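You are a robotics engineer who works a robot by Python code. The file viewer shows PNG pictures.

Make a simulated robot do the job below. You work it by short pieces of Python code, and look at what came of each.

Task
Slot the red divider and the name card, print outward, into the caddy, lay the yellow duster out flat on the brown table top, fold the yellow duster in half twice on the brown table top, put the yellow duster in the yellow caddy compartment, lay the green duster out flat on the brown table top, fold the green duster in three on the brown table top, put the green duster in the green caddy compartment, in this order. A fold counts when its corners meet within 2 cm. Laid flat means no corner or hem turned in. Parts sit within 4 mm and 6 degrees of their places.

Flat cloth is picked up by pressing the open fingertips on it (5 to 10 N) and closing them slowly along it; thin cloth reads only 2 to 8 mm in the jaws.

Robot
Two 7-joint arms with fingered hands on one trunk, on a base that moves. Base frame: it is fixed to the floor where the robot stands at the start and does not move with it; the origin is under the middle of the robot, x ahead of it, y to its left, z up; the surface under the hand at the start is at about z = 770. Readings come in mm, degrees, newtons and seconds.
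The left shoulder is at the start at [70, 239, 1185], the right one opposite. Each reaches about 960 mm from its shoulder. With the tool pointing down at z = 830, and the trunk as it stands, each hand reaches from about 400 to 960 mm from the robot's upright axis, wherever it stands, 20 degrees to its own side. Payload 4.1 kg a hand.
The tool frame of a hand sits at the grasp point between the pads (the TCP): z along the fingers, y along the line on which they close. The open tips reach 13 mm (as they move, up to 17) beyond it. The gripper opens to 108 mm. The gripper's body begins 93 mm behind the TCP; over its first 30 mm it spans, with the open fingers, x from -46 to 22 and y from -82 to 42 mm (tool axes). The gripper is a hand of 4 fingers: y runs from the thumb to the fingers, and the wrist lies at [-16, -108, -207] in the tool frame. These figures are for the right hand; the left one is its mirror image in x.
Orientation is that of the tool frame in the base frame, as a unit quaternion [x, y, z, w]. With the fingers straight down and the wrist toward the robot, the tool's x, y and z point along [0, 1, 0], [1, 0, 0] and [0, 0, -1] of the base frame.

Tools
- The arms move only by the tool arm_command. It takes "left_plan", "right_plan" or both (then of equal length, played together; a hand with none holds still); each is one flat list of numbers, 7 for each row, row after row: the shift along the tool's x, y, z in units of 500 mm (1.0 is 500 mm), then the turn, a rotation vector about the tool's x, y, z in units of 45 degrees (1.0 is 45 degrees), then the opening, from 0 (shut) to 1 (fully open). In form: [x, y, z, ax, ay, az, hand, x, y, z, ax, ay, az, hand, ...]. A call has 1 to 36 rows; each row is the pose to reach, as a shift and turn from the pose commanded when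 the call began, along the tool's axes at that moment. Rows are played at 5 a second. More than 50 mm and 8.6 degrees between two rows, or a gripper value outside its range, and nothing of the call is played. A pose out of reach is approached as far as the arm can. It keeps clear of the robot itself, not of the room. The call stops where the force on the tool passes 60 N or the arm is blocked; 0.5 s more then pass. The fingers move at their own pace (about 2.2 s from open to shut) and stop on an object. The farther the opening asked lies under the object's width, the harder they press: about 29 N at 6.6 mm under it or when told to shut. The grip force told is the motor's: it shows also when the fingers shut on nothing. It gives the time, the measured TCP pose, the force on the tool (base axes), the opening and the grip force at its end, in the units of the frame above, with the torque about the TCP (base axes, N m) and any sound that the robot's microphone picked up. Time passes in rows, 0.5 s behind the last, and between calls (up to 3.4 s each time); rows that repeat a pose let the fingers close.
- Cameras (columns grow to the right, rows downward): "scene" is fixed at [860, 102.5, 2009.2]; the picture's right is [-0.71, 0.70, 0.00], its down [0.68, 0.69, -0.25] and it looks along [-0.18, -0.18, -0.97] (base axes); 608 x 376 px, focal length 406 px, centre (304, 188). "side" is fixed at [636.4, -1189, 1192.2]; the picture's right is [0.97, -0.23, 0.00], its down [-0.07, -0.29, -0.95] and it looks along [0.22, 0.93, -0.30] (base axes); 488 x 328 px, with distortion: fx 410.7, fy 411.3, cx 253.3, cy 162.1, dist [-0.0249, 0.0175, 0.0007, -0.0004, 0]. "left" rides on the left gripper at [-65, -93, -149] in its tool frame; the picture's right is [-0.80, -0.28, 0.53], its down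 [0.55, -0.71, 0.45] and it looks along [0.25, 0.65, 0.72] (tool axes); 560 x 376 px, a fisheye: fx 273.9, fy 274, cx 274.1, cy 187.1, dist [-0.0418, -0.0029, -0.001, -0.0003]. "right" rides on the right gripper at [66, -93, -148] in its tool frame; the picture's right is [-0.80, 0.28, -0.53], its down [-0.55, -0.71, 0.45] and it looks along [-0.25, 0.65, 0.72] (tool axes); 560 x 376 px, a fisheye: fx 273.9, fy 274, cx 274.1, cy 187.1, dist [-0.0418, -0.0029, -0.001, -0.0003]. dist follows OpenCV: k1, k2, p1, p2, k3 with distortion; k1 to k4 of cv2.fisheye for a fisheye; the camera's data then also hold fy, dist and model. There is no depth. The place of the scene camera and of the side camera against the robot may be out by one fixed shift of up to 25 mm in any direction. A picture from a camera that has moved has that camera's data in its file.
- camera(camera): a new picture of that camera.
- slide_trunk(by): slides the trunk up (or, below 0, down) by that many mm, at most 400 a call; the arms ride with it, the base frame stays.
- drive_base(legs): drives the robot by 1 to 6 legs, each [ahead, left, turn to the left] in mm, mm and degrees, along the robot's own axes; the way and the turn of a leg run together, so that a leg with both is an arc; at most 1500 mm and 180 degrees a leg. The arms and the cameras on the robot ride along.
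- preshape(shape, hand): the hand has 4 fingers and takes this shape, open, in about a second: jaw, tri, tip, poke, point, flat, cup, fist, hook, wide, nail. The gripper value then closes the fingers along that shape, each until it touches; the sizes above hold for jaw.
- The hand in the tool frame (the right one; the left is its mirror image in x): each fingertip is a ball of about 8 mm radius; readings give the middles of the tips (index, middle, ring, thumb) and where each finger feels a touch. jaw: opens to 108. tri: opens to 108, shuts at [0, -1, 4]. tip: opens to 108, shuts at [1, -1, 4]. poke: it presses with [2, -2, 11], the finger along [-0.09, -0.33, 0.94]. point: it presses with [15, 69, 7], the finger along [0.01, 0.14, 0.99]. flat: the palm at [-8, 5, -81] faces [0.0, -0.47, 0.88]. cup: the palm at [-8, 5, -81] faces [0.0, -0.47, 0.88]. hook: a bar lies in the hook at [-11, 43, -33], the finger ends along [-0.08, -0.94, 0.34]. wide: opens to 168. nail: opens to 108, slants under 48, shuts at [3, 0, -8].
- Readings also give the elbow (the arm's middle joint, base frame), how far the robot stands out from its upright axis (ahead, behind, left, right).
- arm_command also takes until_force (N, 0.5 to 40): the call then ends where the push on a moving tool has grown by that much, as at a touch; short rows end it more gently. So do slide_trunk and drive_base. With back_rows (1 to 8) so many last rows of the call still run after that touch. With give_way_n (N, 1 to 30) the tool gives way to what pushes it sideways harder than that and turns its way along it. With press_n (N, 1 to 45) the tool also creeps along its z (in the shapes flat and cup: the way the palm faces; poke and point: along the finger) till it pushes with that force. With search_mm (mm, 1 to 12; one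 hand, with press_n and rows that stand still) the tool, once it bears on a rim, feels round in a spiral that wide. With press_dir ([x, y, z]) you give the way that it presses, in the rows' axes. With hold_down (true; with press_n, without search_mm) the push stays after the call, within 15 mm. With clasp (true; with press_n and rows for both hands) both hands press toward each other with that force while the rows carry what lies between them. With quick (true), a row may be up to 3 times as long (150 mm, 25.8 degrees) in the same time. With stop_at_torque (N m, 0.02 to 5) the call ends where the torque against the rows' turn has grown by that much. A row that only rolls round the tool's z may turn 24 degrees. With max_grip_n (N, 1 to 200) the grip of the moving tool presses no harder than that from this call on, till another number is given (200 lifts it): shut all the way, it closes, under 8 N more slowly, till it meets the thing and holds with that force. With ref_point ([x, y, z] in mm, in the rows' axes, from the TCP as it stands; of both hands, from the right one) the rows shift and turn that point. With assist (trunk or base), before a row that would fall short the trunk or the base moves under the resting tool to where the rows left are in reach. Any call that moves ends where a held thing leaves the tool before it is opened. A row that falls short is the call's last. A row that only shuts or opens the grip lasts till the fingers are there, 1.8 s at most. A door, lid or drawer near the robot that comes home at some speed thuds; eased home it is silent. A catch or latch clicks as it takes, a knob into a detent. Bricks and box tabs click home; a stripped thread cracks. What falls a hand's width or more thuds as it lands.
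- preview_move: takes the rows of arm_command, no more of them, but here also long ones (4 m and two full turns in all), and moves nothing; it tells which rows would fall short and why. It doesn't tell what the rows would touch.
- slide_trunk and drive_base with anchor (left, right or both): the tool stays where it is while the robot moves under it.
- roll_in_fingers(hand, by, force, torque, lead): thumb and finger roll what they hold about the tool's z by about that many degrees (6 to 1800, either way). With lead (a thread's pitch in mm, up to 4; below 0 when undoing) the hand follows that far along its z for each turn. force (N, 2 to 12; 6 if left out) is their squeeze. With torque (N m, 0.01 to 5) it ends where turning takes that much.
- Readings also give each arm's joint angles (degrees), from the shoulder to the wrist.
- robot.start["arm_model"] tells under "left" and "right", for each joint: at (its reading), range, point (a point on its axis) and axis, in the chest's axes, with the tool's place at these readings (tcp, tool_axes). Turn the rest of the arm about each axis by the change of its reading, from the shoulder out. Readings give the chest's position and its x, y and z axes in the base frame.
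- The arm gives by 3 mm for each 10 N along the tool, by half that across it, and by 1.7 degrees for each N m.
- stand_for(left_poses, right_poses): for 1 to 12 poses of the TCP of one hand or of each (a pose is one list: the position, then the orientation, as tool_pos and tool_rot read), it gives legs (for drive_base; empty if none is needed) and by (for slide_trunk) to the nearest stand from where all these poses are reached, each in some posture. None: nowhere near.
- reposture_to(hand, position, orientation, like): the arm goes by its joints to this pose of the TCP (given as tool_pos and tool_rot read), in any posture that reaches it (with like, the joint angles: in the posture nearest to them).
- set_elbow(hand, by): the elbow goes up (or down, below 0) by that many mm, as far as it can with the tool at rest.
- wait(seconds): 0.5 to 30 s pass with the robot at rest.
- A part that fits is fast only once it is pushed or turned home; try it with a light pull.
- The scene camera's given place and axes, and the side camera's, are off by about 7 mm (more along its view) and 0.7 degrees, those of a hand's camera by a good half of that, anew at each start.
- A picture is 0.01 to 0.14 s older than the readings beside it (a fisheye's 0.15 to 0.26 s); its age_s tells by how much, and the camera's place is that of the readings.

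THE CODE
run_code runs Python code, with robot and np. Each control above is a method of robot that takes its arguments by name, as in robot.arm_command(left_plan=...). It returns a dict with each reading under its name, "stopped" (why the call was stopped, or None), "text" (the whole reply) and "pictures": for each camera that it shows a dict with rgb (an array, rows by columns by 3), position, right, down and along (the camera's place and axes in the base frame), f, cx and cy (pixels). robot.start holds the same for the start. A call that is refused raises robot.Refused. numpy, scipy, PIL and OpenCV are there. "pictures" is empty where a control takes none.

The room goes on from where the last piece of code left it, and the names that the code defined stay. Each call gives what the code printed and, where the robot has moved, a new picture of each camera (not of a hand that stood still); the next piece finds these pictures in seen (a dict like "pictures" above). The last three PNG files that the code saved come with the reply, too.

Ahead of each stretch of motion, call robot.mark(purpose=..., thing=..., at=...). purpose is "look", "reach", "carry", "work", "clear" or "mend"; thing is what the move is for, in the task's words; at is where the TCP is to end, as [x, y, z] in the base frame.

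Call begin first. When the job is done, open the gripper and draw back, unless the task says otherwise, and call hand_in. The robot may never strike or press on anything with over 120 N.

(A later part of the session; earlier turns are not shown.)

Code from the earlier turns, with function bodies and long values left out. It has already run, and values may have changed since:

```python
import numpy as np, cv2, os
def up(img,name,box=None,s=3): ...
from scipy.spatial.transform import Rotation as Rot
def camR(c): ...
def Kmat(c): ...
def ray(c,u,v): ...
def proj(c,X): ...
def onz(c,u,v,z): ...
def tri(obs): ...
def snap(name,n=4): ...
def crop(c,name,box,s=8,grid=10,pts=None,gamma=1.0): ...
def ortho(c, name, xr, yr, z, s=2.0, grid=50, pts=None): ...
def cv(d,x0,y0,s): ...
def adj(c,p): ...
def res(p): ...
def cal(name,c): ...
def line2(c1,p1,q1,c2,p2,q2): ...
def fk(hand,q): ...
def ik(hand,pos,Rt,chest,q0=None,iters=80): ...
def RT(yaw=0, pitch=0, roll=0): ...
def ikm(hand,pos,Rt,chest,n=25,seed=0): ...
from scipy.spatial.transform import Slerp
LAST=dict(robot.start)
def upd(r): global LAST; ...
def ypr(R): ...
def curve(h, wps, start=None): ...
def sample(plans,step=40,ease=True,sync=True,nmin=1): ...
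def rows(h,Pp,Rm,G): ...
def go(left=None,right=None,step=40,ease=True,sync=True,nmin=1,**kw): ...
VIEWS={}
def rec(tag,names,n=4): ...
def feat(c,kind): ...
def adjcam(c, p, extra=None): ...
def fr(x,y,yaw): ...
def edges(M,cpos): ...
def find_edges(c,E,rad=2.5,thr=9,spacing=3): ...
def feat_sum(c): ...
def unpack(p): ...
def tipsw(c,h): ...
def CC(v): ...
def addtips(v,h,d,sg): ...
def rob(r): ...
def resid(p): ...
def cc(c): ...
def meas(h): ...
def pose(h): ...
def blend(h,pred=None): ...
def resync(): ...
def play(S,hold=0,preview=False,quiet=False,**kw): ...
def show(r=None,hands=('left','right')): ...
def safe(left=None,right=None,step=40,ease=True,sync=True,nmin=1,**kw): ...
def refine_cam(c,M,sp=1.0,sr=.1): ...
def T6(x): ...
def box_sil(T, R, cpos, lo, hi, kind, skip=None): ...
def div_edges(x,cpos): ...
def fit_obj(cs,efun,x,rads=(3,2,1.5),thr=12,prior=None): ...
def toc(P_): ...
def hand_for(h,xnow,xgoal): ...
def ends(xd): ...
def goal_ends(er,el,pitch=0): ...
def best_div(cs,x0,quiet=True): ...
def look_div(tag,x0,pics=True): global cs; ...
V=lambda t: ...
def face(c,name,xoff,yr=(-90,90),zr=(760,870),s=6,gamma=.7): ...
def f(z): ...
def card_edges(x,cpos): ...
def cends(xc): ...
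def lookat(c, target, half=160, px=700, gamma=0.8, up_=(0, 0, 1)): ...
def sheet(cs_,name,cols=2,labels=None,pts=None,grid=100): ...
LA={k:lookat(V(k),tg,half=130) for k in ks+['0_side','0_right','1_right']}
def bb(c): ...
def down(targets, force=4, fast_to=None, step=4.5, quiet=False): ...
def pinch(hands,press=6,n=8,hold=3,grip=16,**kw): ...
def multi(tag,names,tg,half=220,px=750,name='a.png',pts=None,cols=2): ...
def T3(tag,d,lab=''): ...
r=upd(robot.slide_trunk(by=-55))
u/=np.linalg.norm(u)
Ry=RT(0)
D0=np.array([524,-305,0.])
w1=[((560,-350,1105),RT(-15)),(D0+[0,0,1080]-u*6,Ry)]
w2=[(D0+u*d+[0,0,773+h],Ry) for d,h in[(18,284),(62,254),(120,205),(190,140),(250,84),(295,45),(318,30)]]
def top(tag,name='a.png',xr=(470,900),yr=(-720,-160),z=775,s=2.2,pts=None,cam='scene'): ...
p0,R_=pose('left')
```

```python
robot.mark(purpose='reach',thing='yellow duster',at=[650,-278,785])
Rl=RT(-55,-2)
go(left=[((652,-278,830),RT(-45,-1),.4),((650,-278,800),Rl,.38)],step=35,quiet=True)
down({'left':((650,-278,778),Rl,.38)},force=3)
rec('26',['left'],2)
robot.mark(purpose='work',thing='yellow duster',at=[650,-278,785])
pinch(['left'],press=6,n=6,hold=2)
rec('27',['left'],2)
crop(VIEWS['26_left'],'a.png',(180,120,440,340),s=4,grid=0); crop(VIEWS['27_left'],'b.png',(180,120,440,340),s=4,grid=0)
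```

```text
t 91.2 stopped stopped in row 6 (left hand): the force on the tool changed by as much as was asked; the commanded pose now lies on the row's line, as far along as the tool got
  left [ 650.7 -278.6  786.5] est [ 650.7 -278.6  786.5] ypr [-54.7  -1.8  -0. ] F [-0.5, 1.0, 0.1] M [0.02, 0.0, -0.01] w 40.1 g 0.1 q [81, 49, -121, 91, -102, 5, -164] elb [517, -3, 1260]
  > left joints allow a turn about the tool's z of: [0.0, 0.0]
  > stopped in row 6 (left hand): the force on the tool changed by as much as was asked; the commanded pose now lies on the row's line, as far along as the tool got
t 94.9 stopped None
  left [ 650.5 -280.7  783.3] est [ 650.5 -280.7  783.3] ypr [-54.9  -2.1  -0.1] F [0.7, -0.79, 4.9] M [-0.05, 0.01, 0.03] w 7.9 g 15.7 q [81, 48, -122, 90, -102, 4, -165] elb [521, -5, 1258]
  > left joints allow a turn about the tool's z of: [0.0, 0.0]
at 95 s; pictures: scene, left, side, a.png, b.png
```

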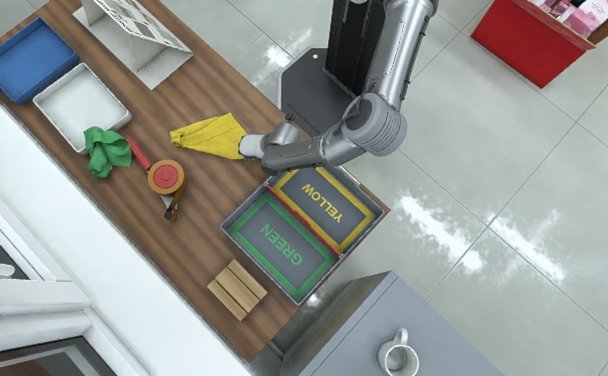

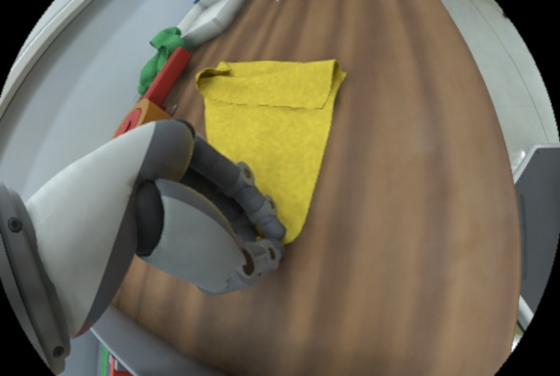

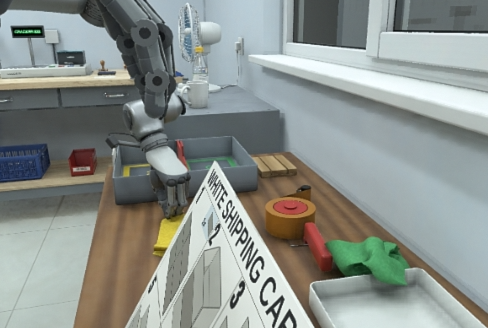

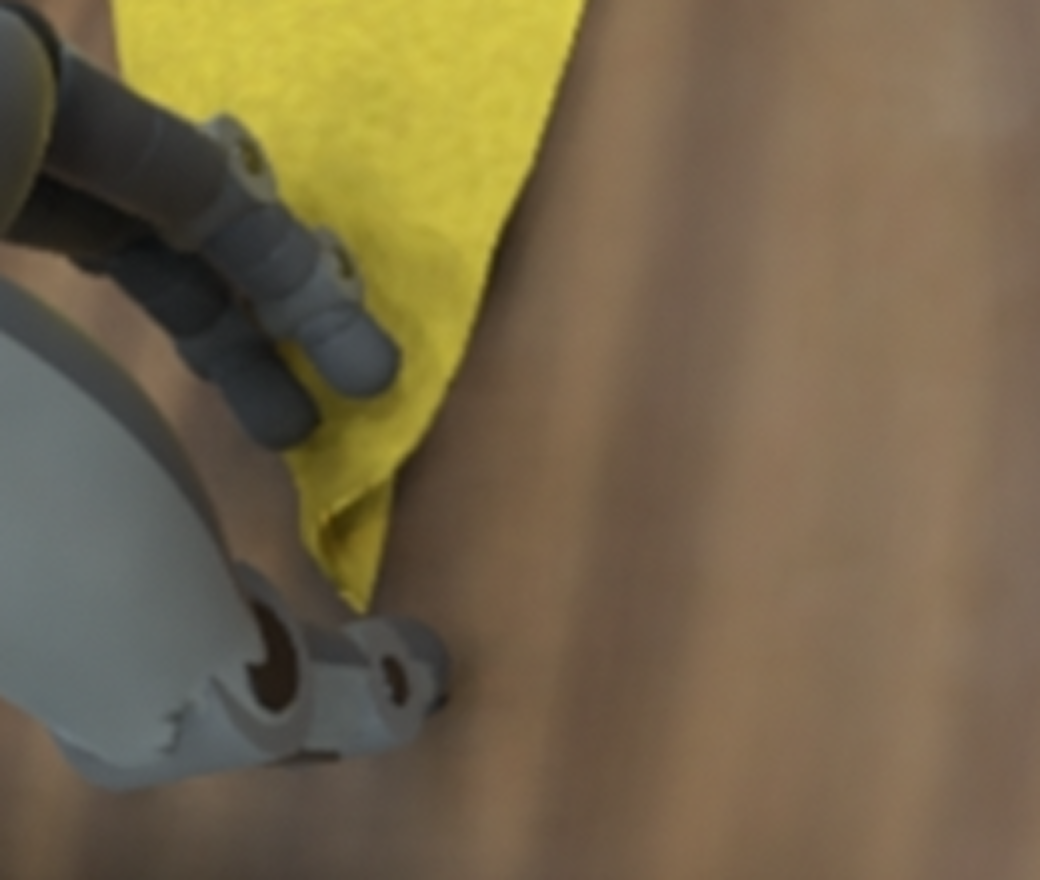

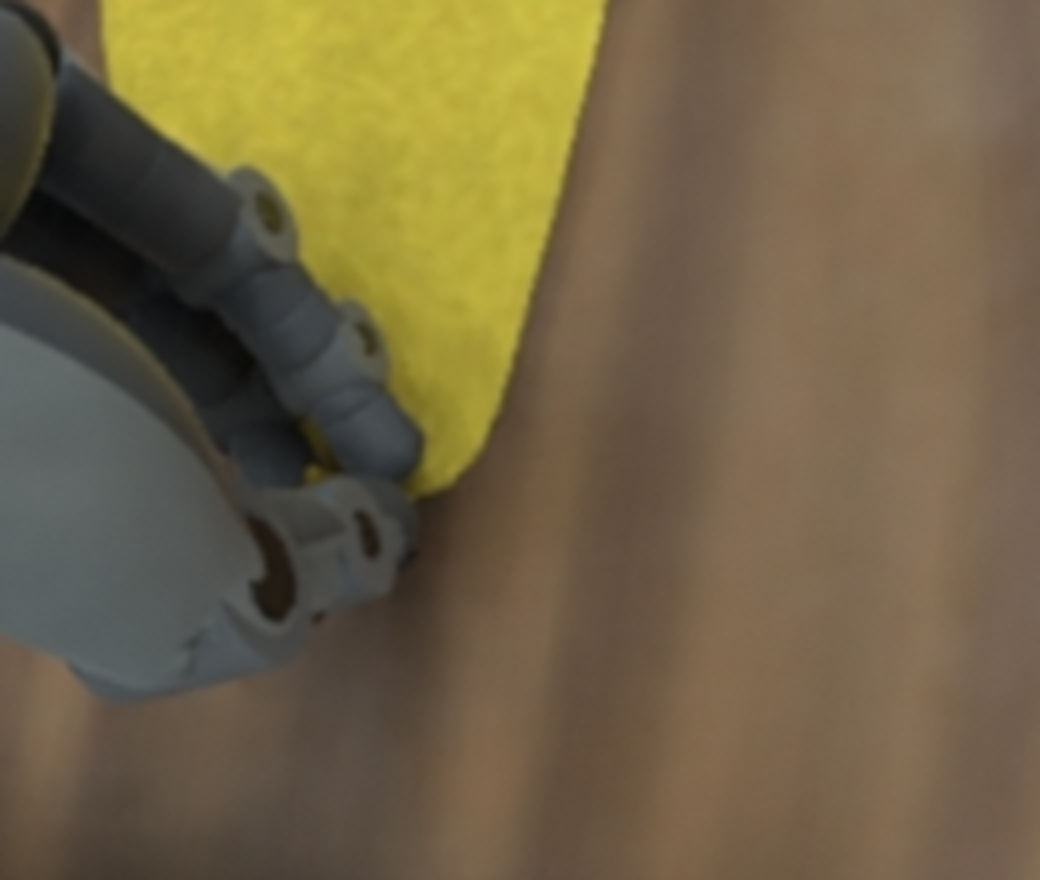

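```python
robot.mark(purpose='work',thing='yellow duster',at=[680,-268,915])
go(left=[((651,-280,805),RT(-52,-1)),((662,-274,860),RT(-40,0)),((680,-268,915),RT(-28,0))],step=20,hold=1)
rec('28',['left','scene','right'],3)
top('28',s=2.4)
up(VIEWS['28_left']['rgb'],'b.png',s=3)
top('28','c.png',cam='right',xr=(560,860),yr=(-580,-240),s=4)
```

```text
t 97.6 stopped None
  left [ 676.4 -267.2  912.6] est [ 676.4 -267.2  912.6] ypr [-28.3   0.1   0.1] F [0.1, 0.1, -0.1] M [-0.02, -0.02, 0.01] w 2.6 g 15.7 q [74, 62, -88, 108, -125, 41, -129] elb [464, 72, 1269]
  > left joints allow a turn about the tool's z of: [10.0, -330.0]
at 98 s; pictures: scene, left, side, a.png, b.png, c.png
```

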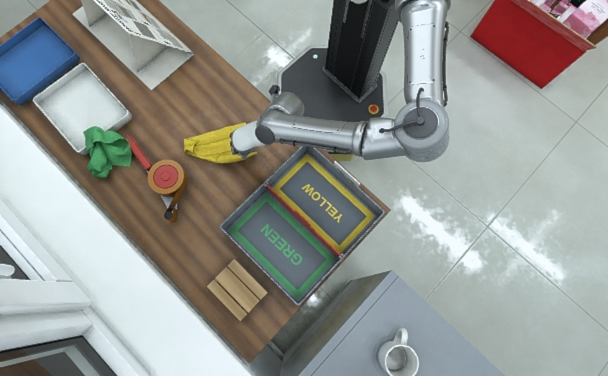

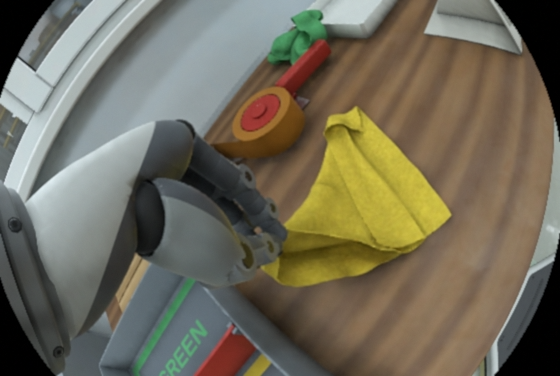

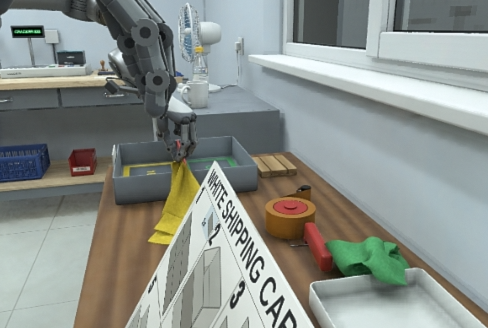

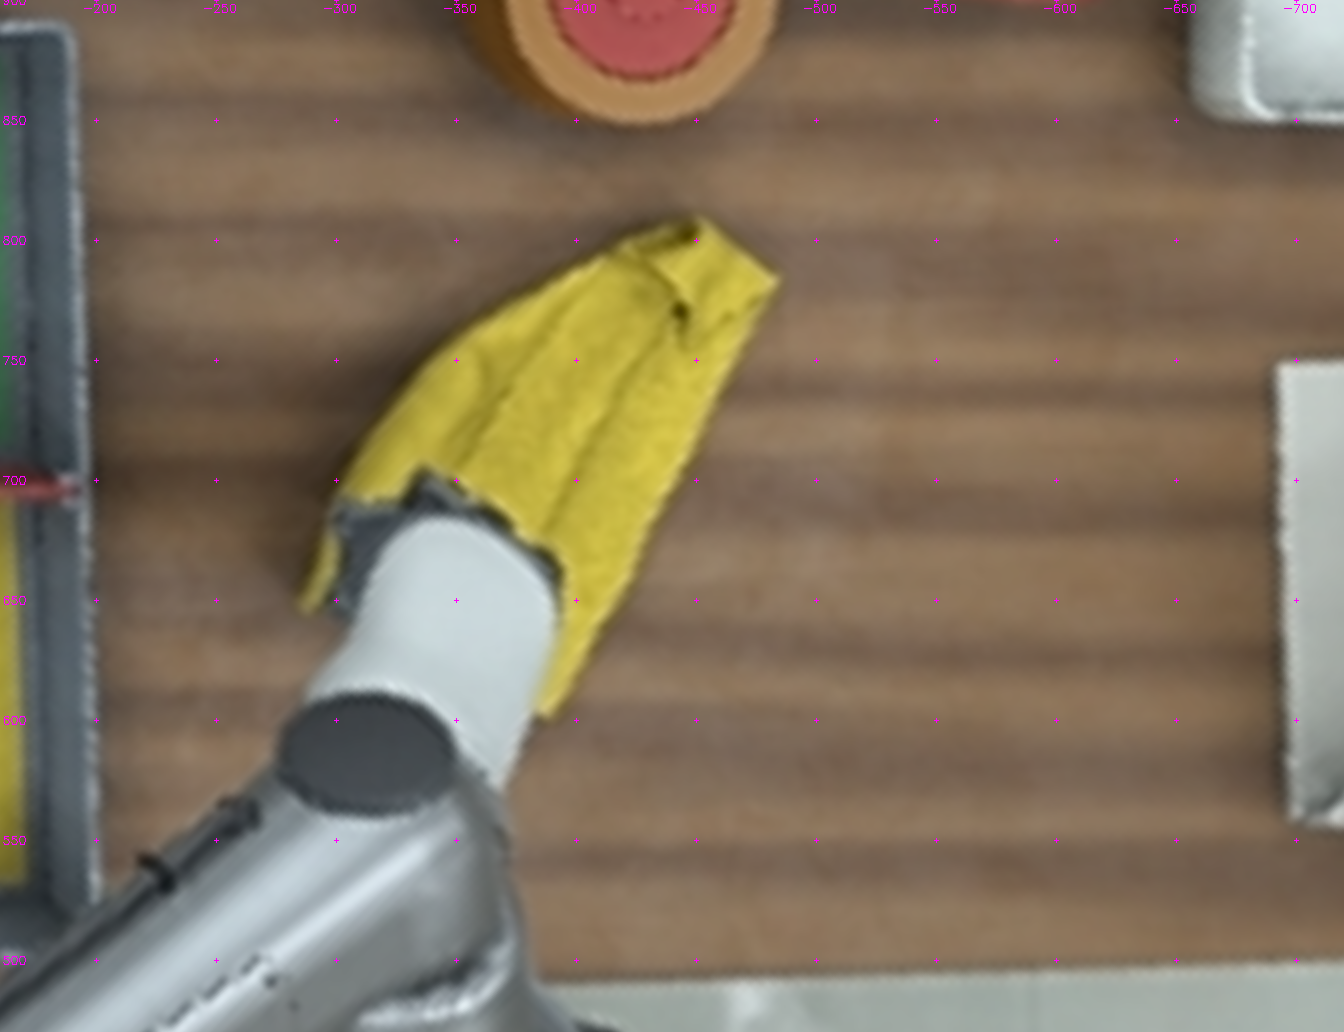

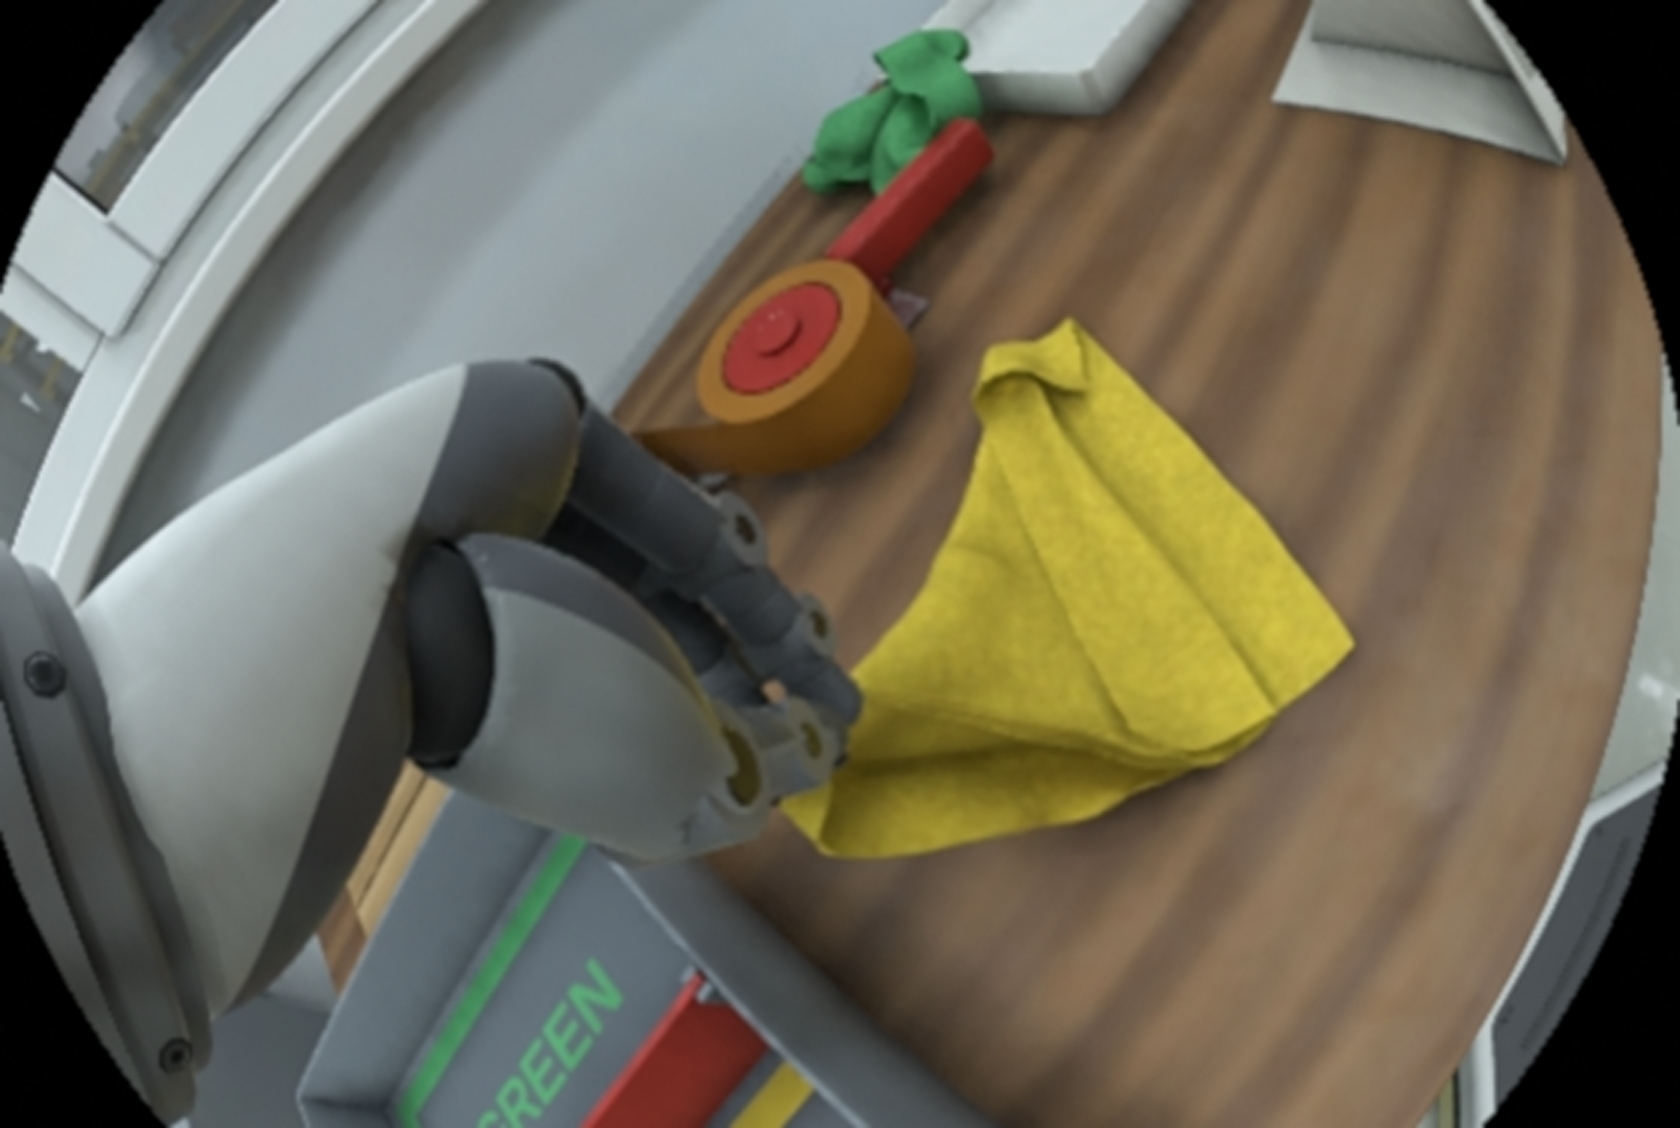

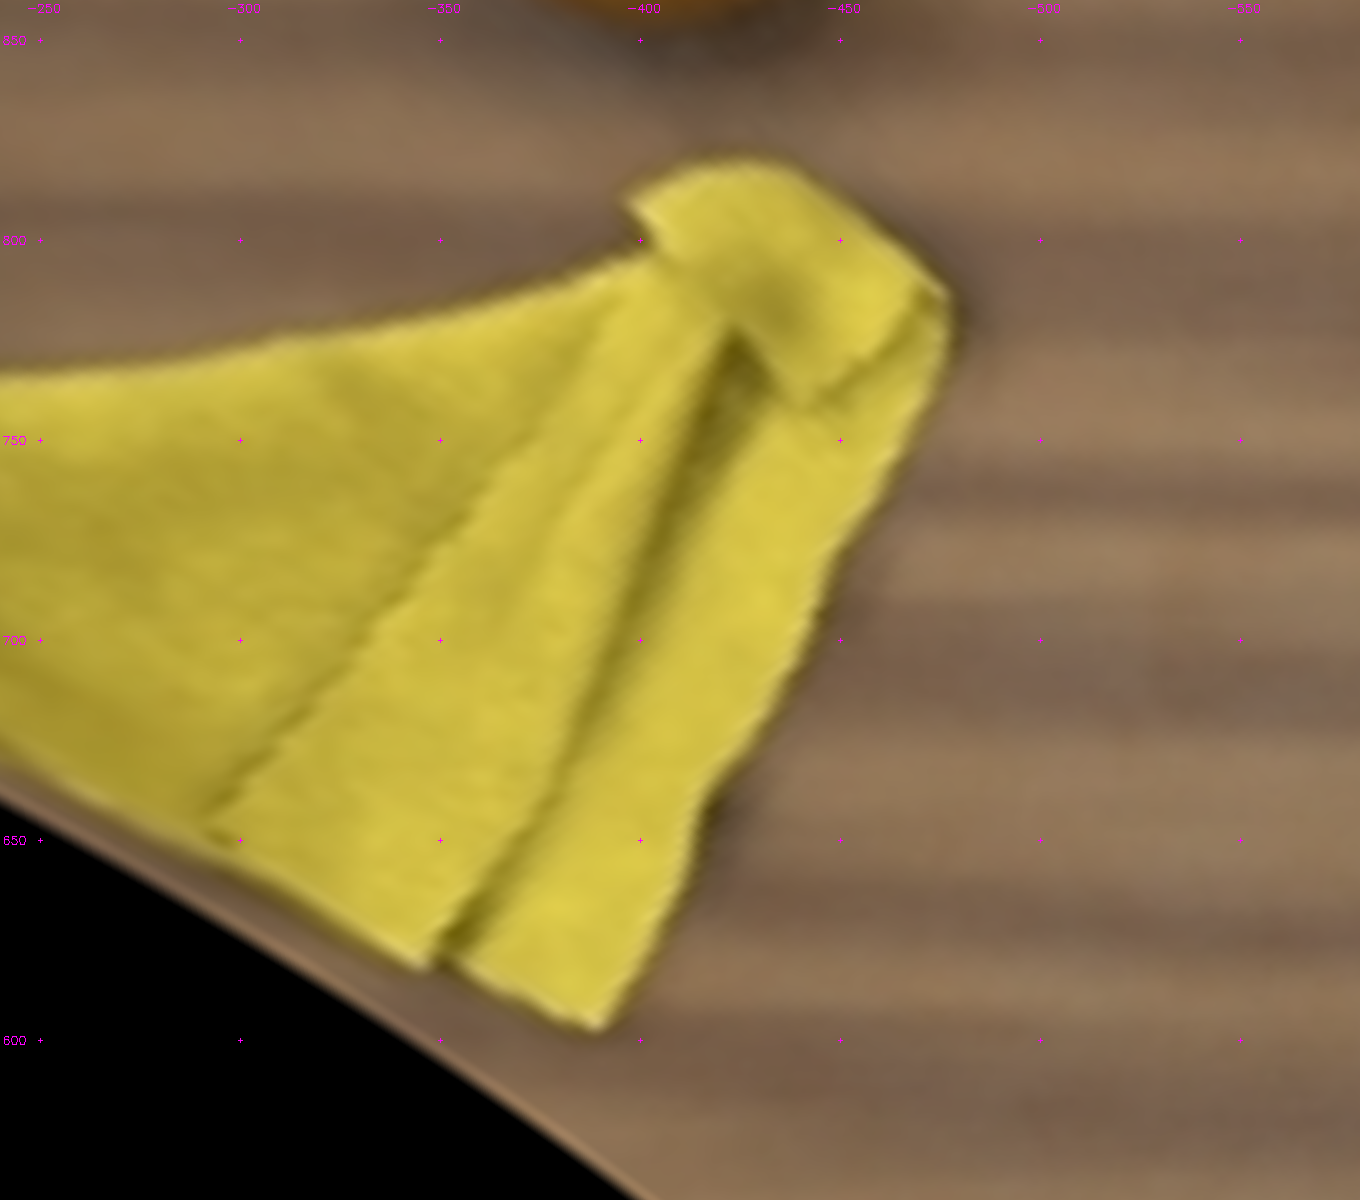

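```python
robot.mark(purpose='reach',thing='yellow duster',at=[610,-395,815])
upd(robot.preshape(shape='tri',hand='right'))
w=[((570,-740,1105),RT(3),.7),((575,-600,990),RT(8),.45),((600,-460,870),RT(8,-1),.38),((610,-393,815),RT(8,-2),.38)]
safe(right=w,step=42)
rec('29',['right','left'],3)
top('29','a.png',cam='right',xr=(540,760),yr=(-480,-260),s=5,z=773,pts=tipsw(VIEWS['29_right'],'right')[[0,1,3]])
top('29','b.png',cam='left',xr=(540,760),yr=(-480,-260),s=5,z=773,pts=tipsw(VIEWS['29_right'],'right')[[0,1,3]])
```

```text
preview: 15 rows; right hand would fall short: row 8, 9, 10, 11, 12, 13, 14, 15 (row 8: joint 1, 2, 4 at its end (1 is at the shoulder); short by 34.0 mm and 1.0 degrees; another posture of the arm reaches the last pose; with assist the robot looks for a place from which the rows are in reach)
NOT PLAYED
at 100 s; pictures: scene, side, a.png, b.png
```

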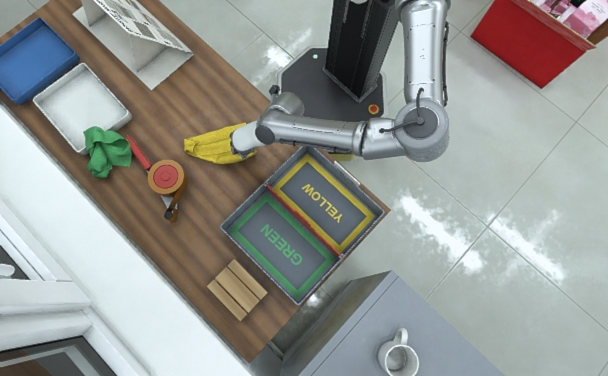

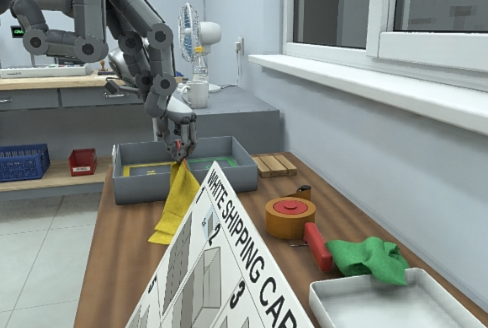

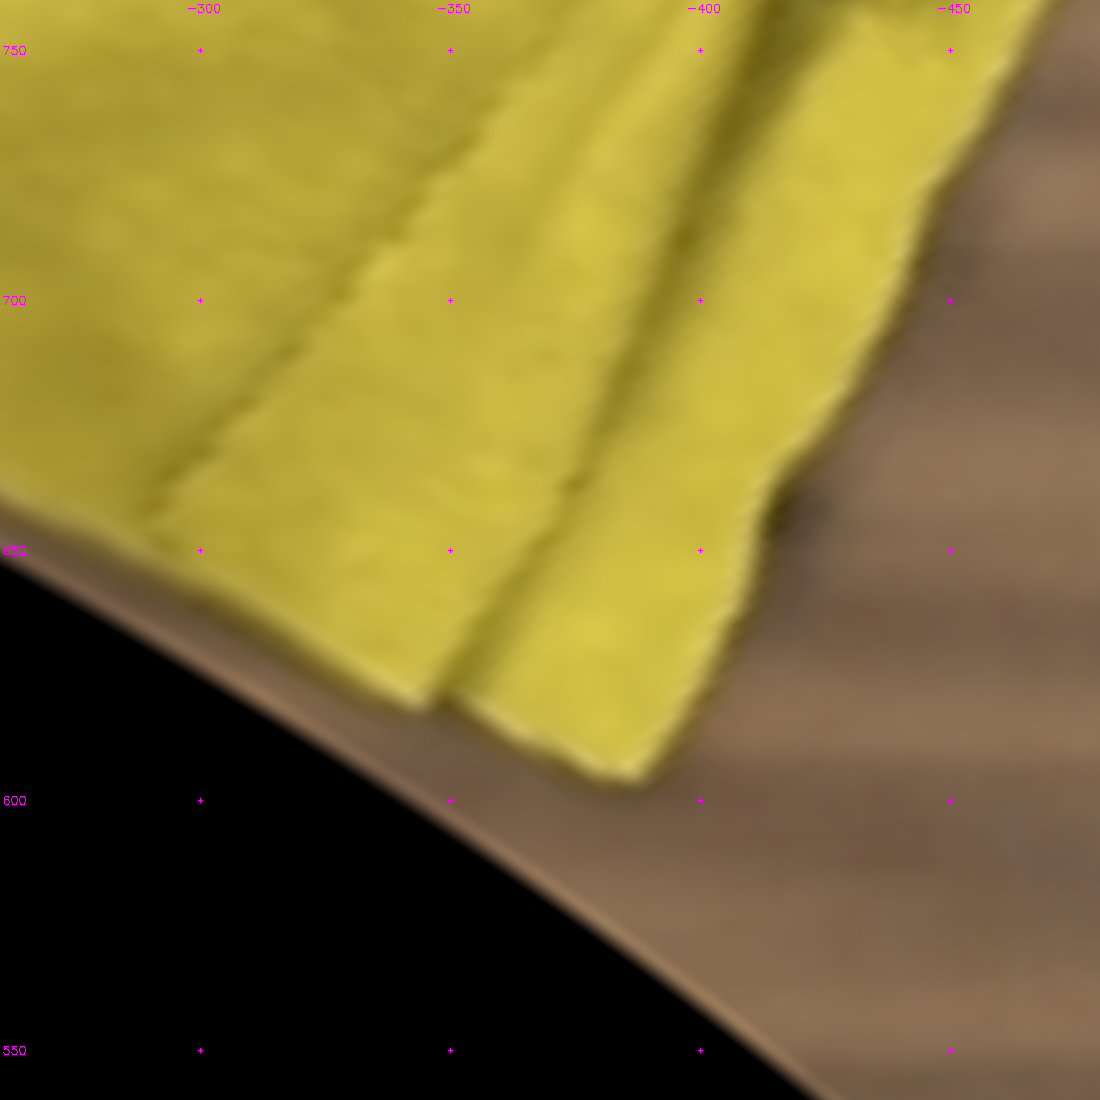

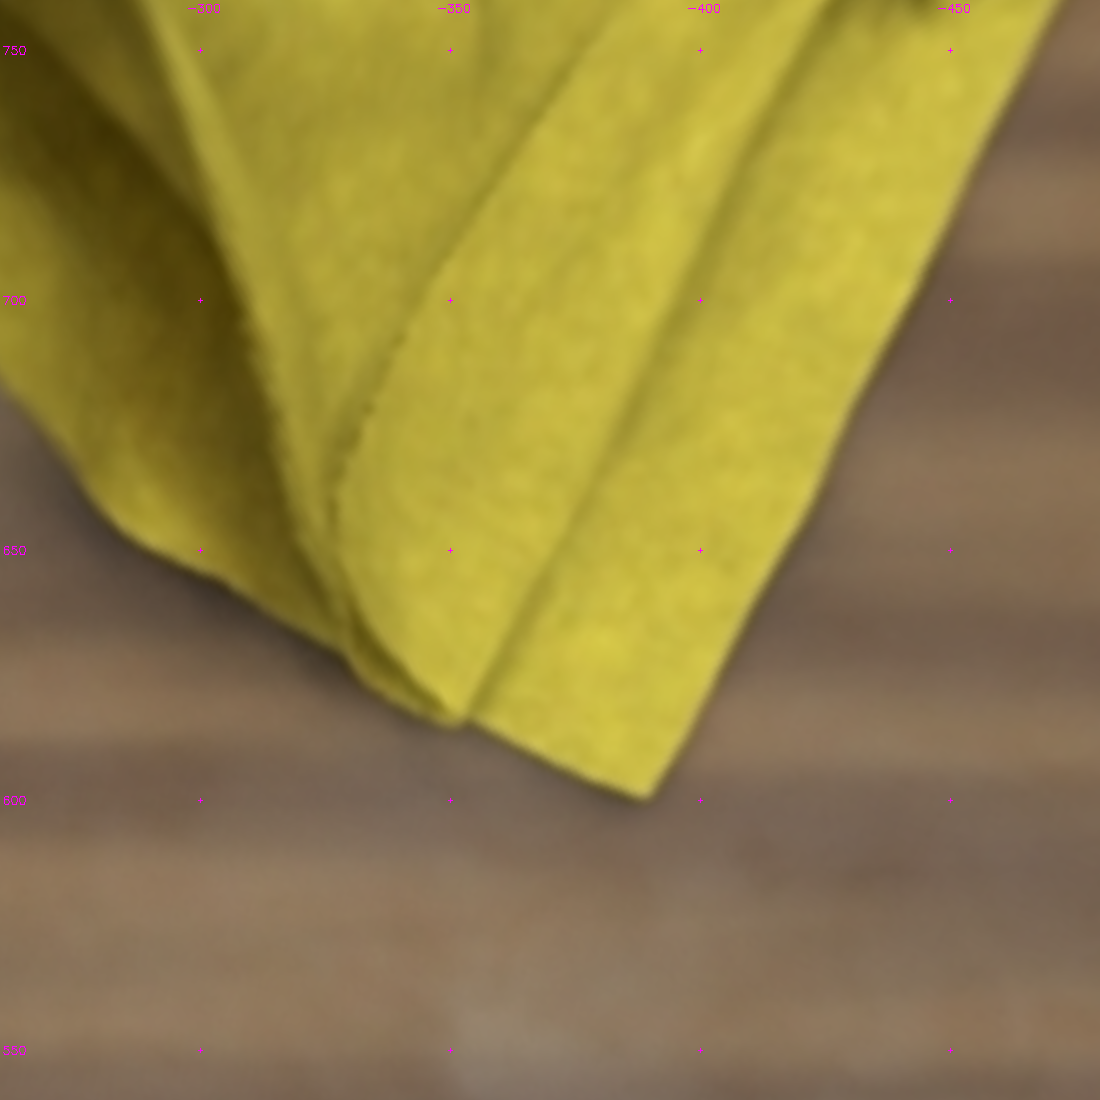

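```python
def chest(): return np.array(LAST['chest position'],float)
def sign_clear(P_):
    # rough distance to the sign (prism y<-691)
    poly=np.array([[560,773],[705,1040],[750,773]],np.float32)
    d2=-cv2.pointPolygonTest(poly,(float(P_[0]),float(P_[2])),True); dy=P_[1]+691
    return np.hypot(max(d2,0),max(dy,0))
q0=np.array(LAST['right_joint angles'])
for tp in[(570,-600,1000),(550,-640,1050)]:
  for like in([40,75,-60,115,45,-50,45],[30,90,-50,120,45,-50,45]):
    q,e,er,pts=ik('right',tp,RT(8),chest(),like,30); print(tp,q.round(),round(e,1),pts[3].round())
    for s in np.linspace(0,1,6):
        pp,R_,pts,_=fk('right',q0+(q-q0)*s); print('   ',(pp+chest()).round(),ypr(R_).round(),'elb',(pts[3]+chest()).round(),round(sign_clear(pp+chest()+R_@[0,65,8])))
for tp,R_ in[((610,-393,785),RT(8)),((820,-560,1060),RT(10)),((530,-560,785),RT(10)),((800,-560,785),RT(10,-30))]:
    q,e,er,pts=ik('right',tp,R_,chest(),[40,75,-60,115,45,-50,45],40); print(tp,q.round(),round(e,1),pts[3].round(),pts[5].round())
```

```text
(570, -600, 1000) [ 44.  62. -61. 142.  31. -91.  82.] 56.8 [ 393. -962. 1148.]
    [ 578. -869. 1145.] [0. 0. 0.] elb [ 198. -900. 1561.] 116
    [ 576. -894. 1101.] [-7.  2.  1.] elb [ 177. -978. 1483.] 85
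    [ 583. -875. 1047.] [-11.   1.   3.] elb [  190. -1028.  1386.] 51
    [ 597. -818. 1001.] [-10.  -1.   3.] elb [  237. -1043.  1289.] 16
    [ 608. -733.  977.] [-6. -2.  1.] elb [  309. -1021.  1206.] 0
    [ 609. -636.  980.] [ 1. -1. -3.] elb [ 393. -962. 1148.] 55
(570, -600, 1000) [ 41.  60. -58. 142.  31. -93.  79.] 54.7 [ 389. -958. 1131.]
    [ 578. -869. 1145.] [0. 0. 0.] elb [ 198. -900. 1561.] 116
    [ 577. -893. 1100.] [-7.  2.  1.] elb [ 178. -979. 1481.] 83
    [ 584. -874. 1045.] [-10.   1.   2.] elb [  192. -1029.  1382.] 49
    [ 597. -816.  999.] [-9. -1.  2.] elb [  238. -1044.  1281.] 15
    [ 607. -731.  976.] [-5. -2.  1.] elb [  308. -1020.  1194.] 0
    [ 607. -635.  979.] [ 1. -1. -3.] elb [ 389. -958. 1131.] 57
(550, -640, 1050) [ 42.  75. -49. 142.  42. -87.  80.] 110.7 [  343. -1007.  1207.]
    [ 578. -869. 1145.] [0. 0. 0.] elb [ 198. -900. 1561.] 116
    [ 581. -891. 1120.] [-7.  3.  1.] elb [ 176. -967. 1497.] 95
    [ 589. -884. 1085.] [-11.   3.   2.] elb [  182. -1015.  1419.] 65
    [ 602. -849. 1053.] [-13.   2.   2.] elb [  215. -1039.  1338.] 38
    [ 614. -792. 1033.] [-11.  -0.   0.] elb [  272. -1037.  1264.] 16
    [ 622. -722. 1030.] [-7. -1. -3.] elb [  343. -1007.  1207.] 8
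(550, -640, 1050) [ 39.  72. -46. 142.  42. -90.  78.] 106.8 [  344. -1003.  1187.]
    [ 578. -869. 1145.] [0. 0. 0.] elb [ 198. -900. 1561.] 116
    [ 582. -890. 1118.] [-7.  3.  1.] elb [ 178. -969. 1495.] 93
    [ 590. -882. 1082.] [-11.   3.   1.] elb [  185. -1017.  1413.] 63
    [ 602. -846. 1049.] [-12.   1.   1.] elb [  218. -1041.  1328.] 36
    [ 613. -789. 1029.] [-11.  -1.   0.] elb [  274. -1037.  1250.] 16
    [ 618. -719. 1027.] [-7. -2. -3.] elb [  344. -1003.  1187.] 9
(610, -393, 785) [ 36.  21. -75. 106.   3. -84.  79.] 0.0 [ 410. -748.  967.] [ 505. -424.  992.]
(820, -560, 1060) [ 69.  49. -64. 104.  51. -73.  61.] 0.0 [ 508. -863. 1223.] [ 716. -595. 1267.]
(530, -560, 785) [ 18.  44. -70. 128.  -4. -77.  73.] 0.0 [ 293. -905.  984.] [ 426. -595.  992.]
(800, -560, 785) [ 62.  26. -72.  61.  66. -69.  38.] 0.0 [ 525. -739. 1111.] [ 812. -574. 1018.]
at 100 s; pictures: none, as the robot has not moved
```

```python
def arm_clear(pts):
    seg=[pts[3]+(pts[4]-pts[3])*s for s in np.linspace(0,1,4)]
    return min(sign_clear(P_) for P_ in seg)
def forearm(hand,q,ch):
    pp,R_,pts,axs=fk(hand,q); a=axs[4]; b=pts[4]; end=b+a*((pts[5]-b)@a)
    line=[pts[3]+(b-pts[3])*s for s in np.linspace(0,1,4)]+[b+(end-b)*s for s in np.linspace(0,1,10)]+[pts[5],pts[6]]
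    return min(sign_clear(P_+ch) for P_ in line),end+ch
def track(hand,q,poses,ch):
    out=[]; pp,R_,_,_=fk(hand,q); cur=(pp+ch,R_)
    for tp,Rt in poses:
        worst=1e9; emax=0
        sl=Slerp([0,1],Rot.from_matrix([cur[1],Rt]))
        for s in np.linspace(0,1,9)[1:]:
            q,e,er,pts=ik(hand,cur[0]+(np.array(tp)-cur[0])*s,sl(s).as_matrix(),ch,q,8); worst=min(worst,forearm(hand,q,ch)[0]); emax=max(emax,e)
        cur=(np.array(tp,float),Rt); print('  ',tp,q.round().astype(int).tolist(),'err',round(emax),'elb',pts[3].round(),'sign',round(worst))
    return q
poses=[((610,-393,785),RT(8)),((700,-500,950),RT(10)),((810,-565,1060),RT(10)),((530,-565,790),RT(10)),((660,-565,900),RT(10,-15)),((790,-565,795),RT(10,-30))]
for like in([36,45,-75,115,15,-75,75],[55,55,-75,115,-140,55,-120]):
    q,e,er,pts=ik('right',(620,-560,950),RT(8),chest(),like,30); print(q.round(),e); track('right',q,poses,chest())
q,e,er,pts=ik('right',(600,-640,1080),RT(8),chest(),[30,85,-45,125,-130,70,-120],30); print(q.round(),e)
for s in np.linspace(0,1,9):
    pp,R_,pts,_=fk('right',q0+(q-q0)*s); print('   ',(pp+chest()).round(),ypr(R_).round(),'elb',(pts[3]+chest()).round(),round(sign_clear(pp+chest()+R_@[0,65,8])))
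```

```text
[ 47.  53. -68. 136.  25. -87.  81.] 2.7847474288855413e-13
   (610, -393, 785) [43, 23, -83, 107, 7, -83, 88] err 0 elb [ 444. -757. 1001.] sign 184
   (700, -500, 950) [54, 42, -67, 120, 30, -83, 76] err 0 elb [ 481. -853. 1116.] sign 181
   (810, -565, 1060) [66, 48, -59, 106, 49, -77, 60] err 0 elb [ 502. -867. 1202.] sign 182
   (530, -565, 790) [26, 49, -79, 129, -3, -76, 82] err 0 elb [ 330. -923. 1021.] sign 146
   (660, -565, 900) [51, 49, -66, 120, 45, -81, 69] err 0 elb [ 455. -893. 1123.] sign 132
   (790, -565, 795) [60, 28, -70, 66, 65, -71, 40] err 0 elb [ 520. -757. 1110.] sign 67
[  68.   58.  -73.  124. -136.   74. -102.] 5.51117393276437e-13
   (610, -393, 785) [59, 26, -81, 101, -156, 77, -94] err 0 elb [ 515. -744. 1092.] sign 157
   (700, -500, 950) [71, 47, -72, 106, -133, 70, -111] err 0 elb [ 516. -851. 1223.] sign 156
   (810, -565, 1060) [78, 53, -67, 86, -114, 64, -136] err 0 elb [ 510. -867. 1282.] sign 182
   (530, -565, 790) [48, 52, -81, 126, -162, 73, -95] err 5 elb [ 431. -914. 1115.] sign 146
   (660, -565, 900) [68, 53, -76, 101, -118, 66, -122] err 0 elb [ 492. -886. 1219.] sign 132
   (790, -565, 795) [66, 28, -75, 41, -99, 64, -164] err 0 elb [ 537. -743. 1142.] sign 37
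[  61.   75.  -47.  129. -116.   79. -119.] 1.8198773652309366e-13
    [ 578. -869. 1145.] [0. 0. 0.] elb [ 198. -900. 1561.] 116
    [ 590. -820. 1166.] [ 43.   7. -17.] elb [ 175. -943. 1524.] 142
    [ 592. -765. 1185.] [ 85.  -0. -42.] elb [ 167. -980. 1479.] 172
    [ 578. -707. 1197.] [119. -22. -62.] elb [  175. -1009.  1431.] 201
    [ 548. -653. 1193.] [150. -53. -71.] elb [  198. -1029.  1384.] 219
    [ 516. -619. 1166.] [-120.  -78.  -13.] elb [  234. -1037.  1341.] 210
    [ 505. -610. 1122.] [-37. -52.  38.] elb [  281. -1032.  1308.] 174
    [ 533. -623. 1083.] [-13. -22.  26.] elb [  335. -1016.  1285.] 122
    [ 600. -640. 1080.] [8. 0. 0.] elb [ 391. -986. 1275.] 79
at 100 s; pictures: none, as the robot has not moved
```

```python
robot.mark(purpose='reach',thing='yellow duster',at=[610,-393,815])
r=upd(robot.set_elbow(hand='right',by=-300)); blend('right'); show(r,('right',))
w=[((625,-760,1125),RT(3),.6),((655,-650,1085),RT(6),.45),((645,-560,965),RT(8),.4),((618,-450,862),RT(8,-1),.38),((610,-392,815),RT(8,-2),.38)]
if safe(right=w,step=42):
    rec('29',['right','left'],3)
    top('29','a.png',cam='right',xr=(540,760),yr=(-480,-260),s=5,z=773,pts=tipsw(VIEWS['29_right'],'right')[[0,1,3]])
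    top('29','b.png',cam='left',xr=(540,760),yr=(-480,-260),s=5,z=773,pts=tipsw(VIEWS['29_right'],'right')[[0,1,3]])
```

```text
t 103.4 stopped None
  right [ 580.7 -867.9 1142.1] est [ 579.8 -867.7 1142. ] ypr [ 0.2 -0.2  0. ] F [-0.7, -0.6, 0.4] M [-0.01, -0.03, -0.02] w 105.4 g 0.0 q [97, 116, -100, 140, 71, -51, 53] elb [156, -1030, 1383]
  > right hand out of reach, approached as far as the arm can: row 1
preview: 16 rows; every row is in reach
t 107.9 stopped None
  right [ 610.1 -391.   817. ] est [ 610.  -391.7  815.6] ypr [ 7.7 -1.8 -0.2] F [-0.1, 0.1, -0.7] M [0.0, -0.02, -0.01] w 43.8 g 0.0 q [70, 28, -106, 114, 22, -77, 114] elb [538, -741, 1146]
  > right joints allow a turn about the tool's z of: [50.0, -190.0]
at 108 s; pictures: scene, right, side, a.png, b.png
```

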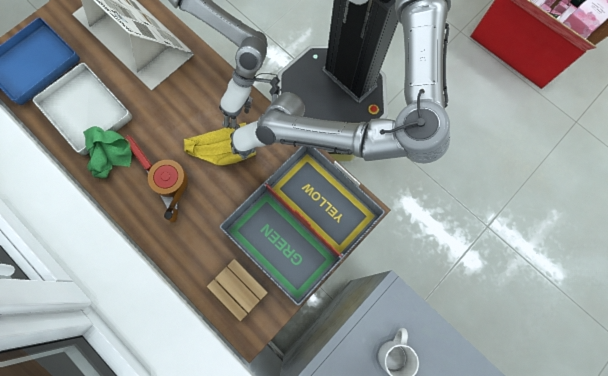

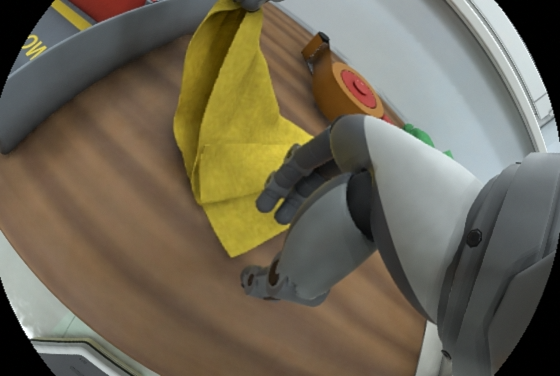

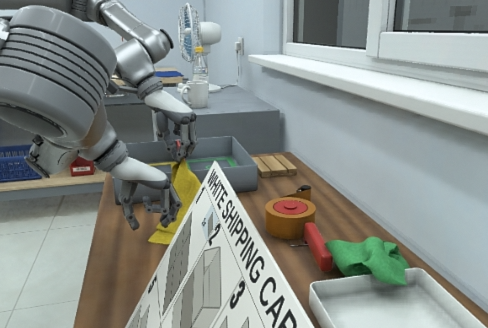

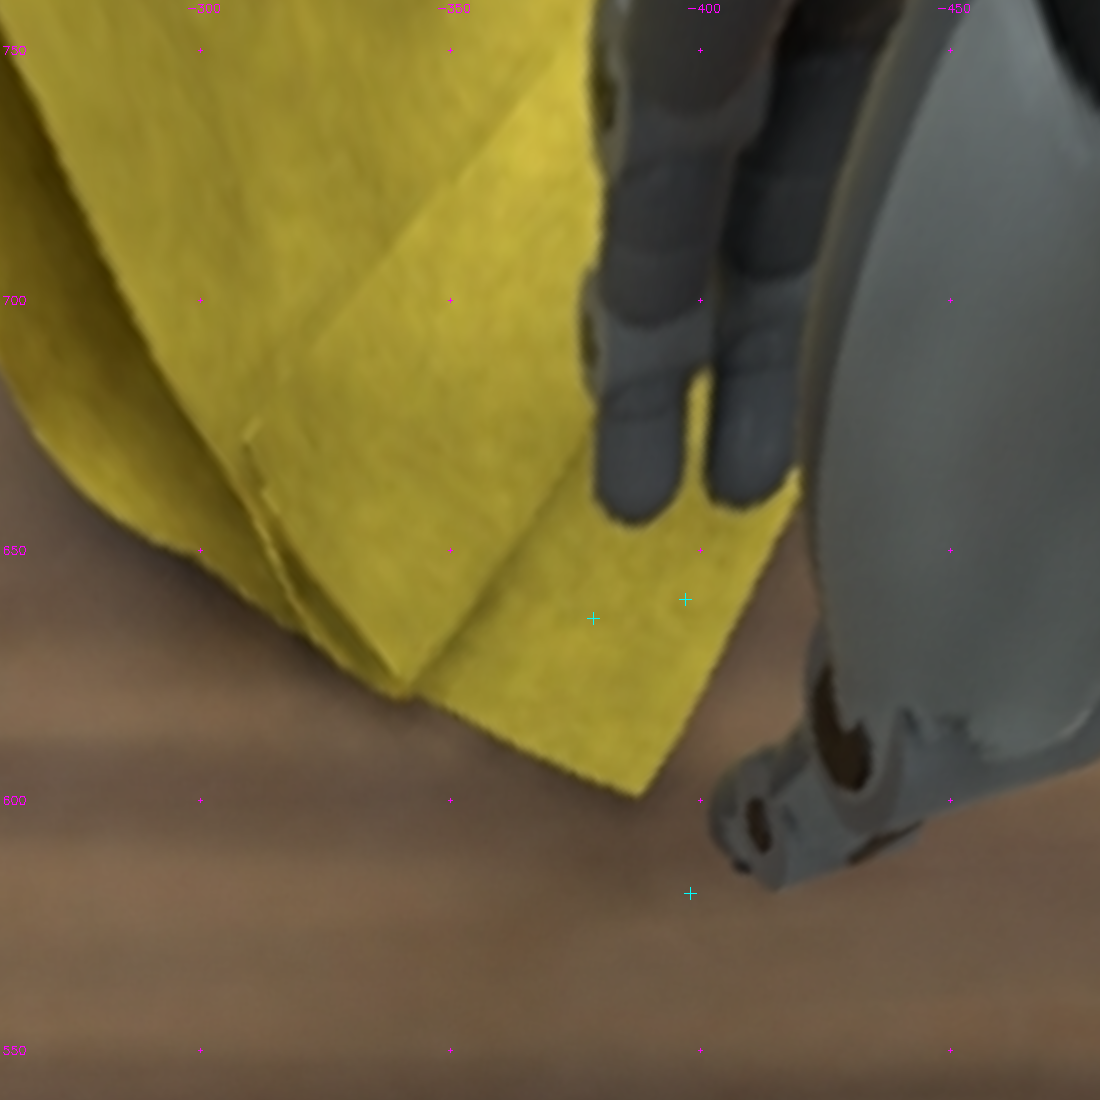

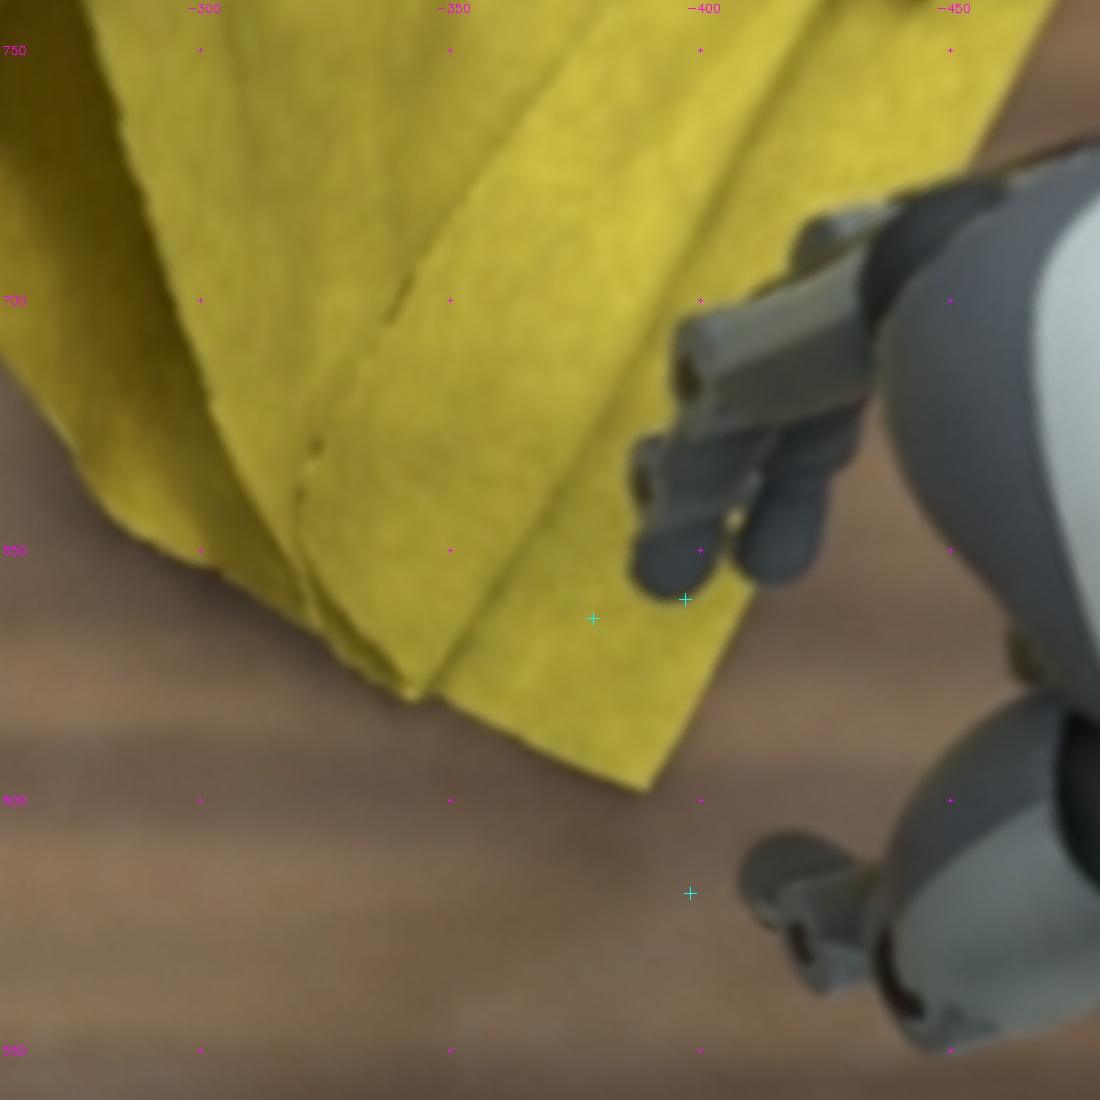

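```python
robot.mark(purpose='reach',thing='yellow duster',at=[612,-388,785])
Rr_=RT(8,-2)
go(right=[((612,-388,797),Rr_,.38)],step=12,quiet=True,max_grip_n=16)
down({'right':((612,-388,778),Rr_,.38)},force=3)
robot.mark(purpose='work',thing='yellow duster',at=[612,-388,785])
pinch(['right'],press=6,n=7,hold=2); print(LAST['right_fingertips'])
rec('30',['right','left'],2)
LA['a']=lookat(V('30_right'),(612,-388,780),half=50,px=700); LA['b']=lookat(V('30_left'),(612,-388,780),half=50,px=700)
sheet([LA['a'],LA['b']],'a.png',grid=0)
```

```text
t 110.6 stopped stopped in row 5 (right hand): the force on the tool changed by as much as was asked; the commanded pose now lies on the row's line, as far along as the tool got
  right [ 612.2 -387.2  783.1] est [ 612.2 -387.2  783.1] ypr [ 8.3 -2.   0.1] F [-0.4, -0.1, 2.6] M [0.02, -0.07, 0.0] w 42.0 g 0.1 q [67, 26, -107, 109, 20, -74, 114] elb [533, -729, 1126]
  > right joints allow a turn about the tool's z of: [80.0, -190.0]
  > stopped in row 5 (right hand): the force on the tool changed by as much as was asked; the commanded pose now lies on the row's line, as far along as the tool got
t 113.7 stopped stopped in row 7 (right hand): the held thing left the tool; the commanded pose is now the measured one
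  right [ 613.2 -387.8  782.5] est [ 613.2 -387.8  782.5] ypr [ 8.3 -2.1 -0. ] F [0.69, 0.14, 4.49] M [0.08, 0.04, 0.0] w 9.6 g 16.1 q [67, 26, -107, 109, 20, -74, 114] elb [534, -732, 1123]
  > right joints allow a turn about the tool's z of: [90.0, -190.0]
  > stopped in row 7 (right hand): the held thing left the tool; the commanded pose is now the measured one
[[8.7, 8.7, 1.8], [-9.7, 7.6, 2.0], [-27.3, -6.0, -62.9], [2.2, -3.4, 0.2]]
at 114 s; pictures: scene, right, side, a.png
```

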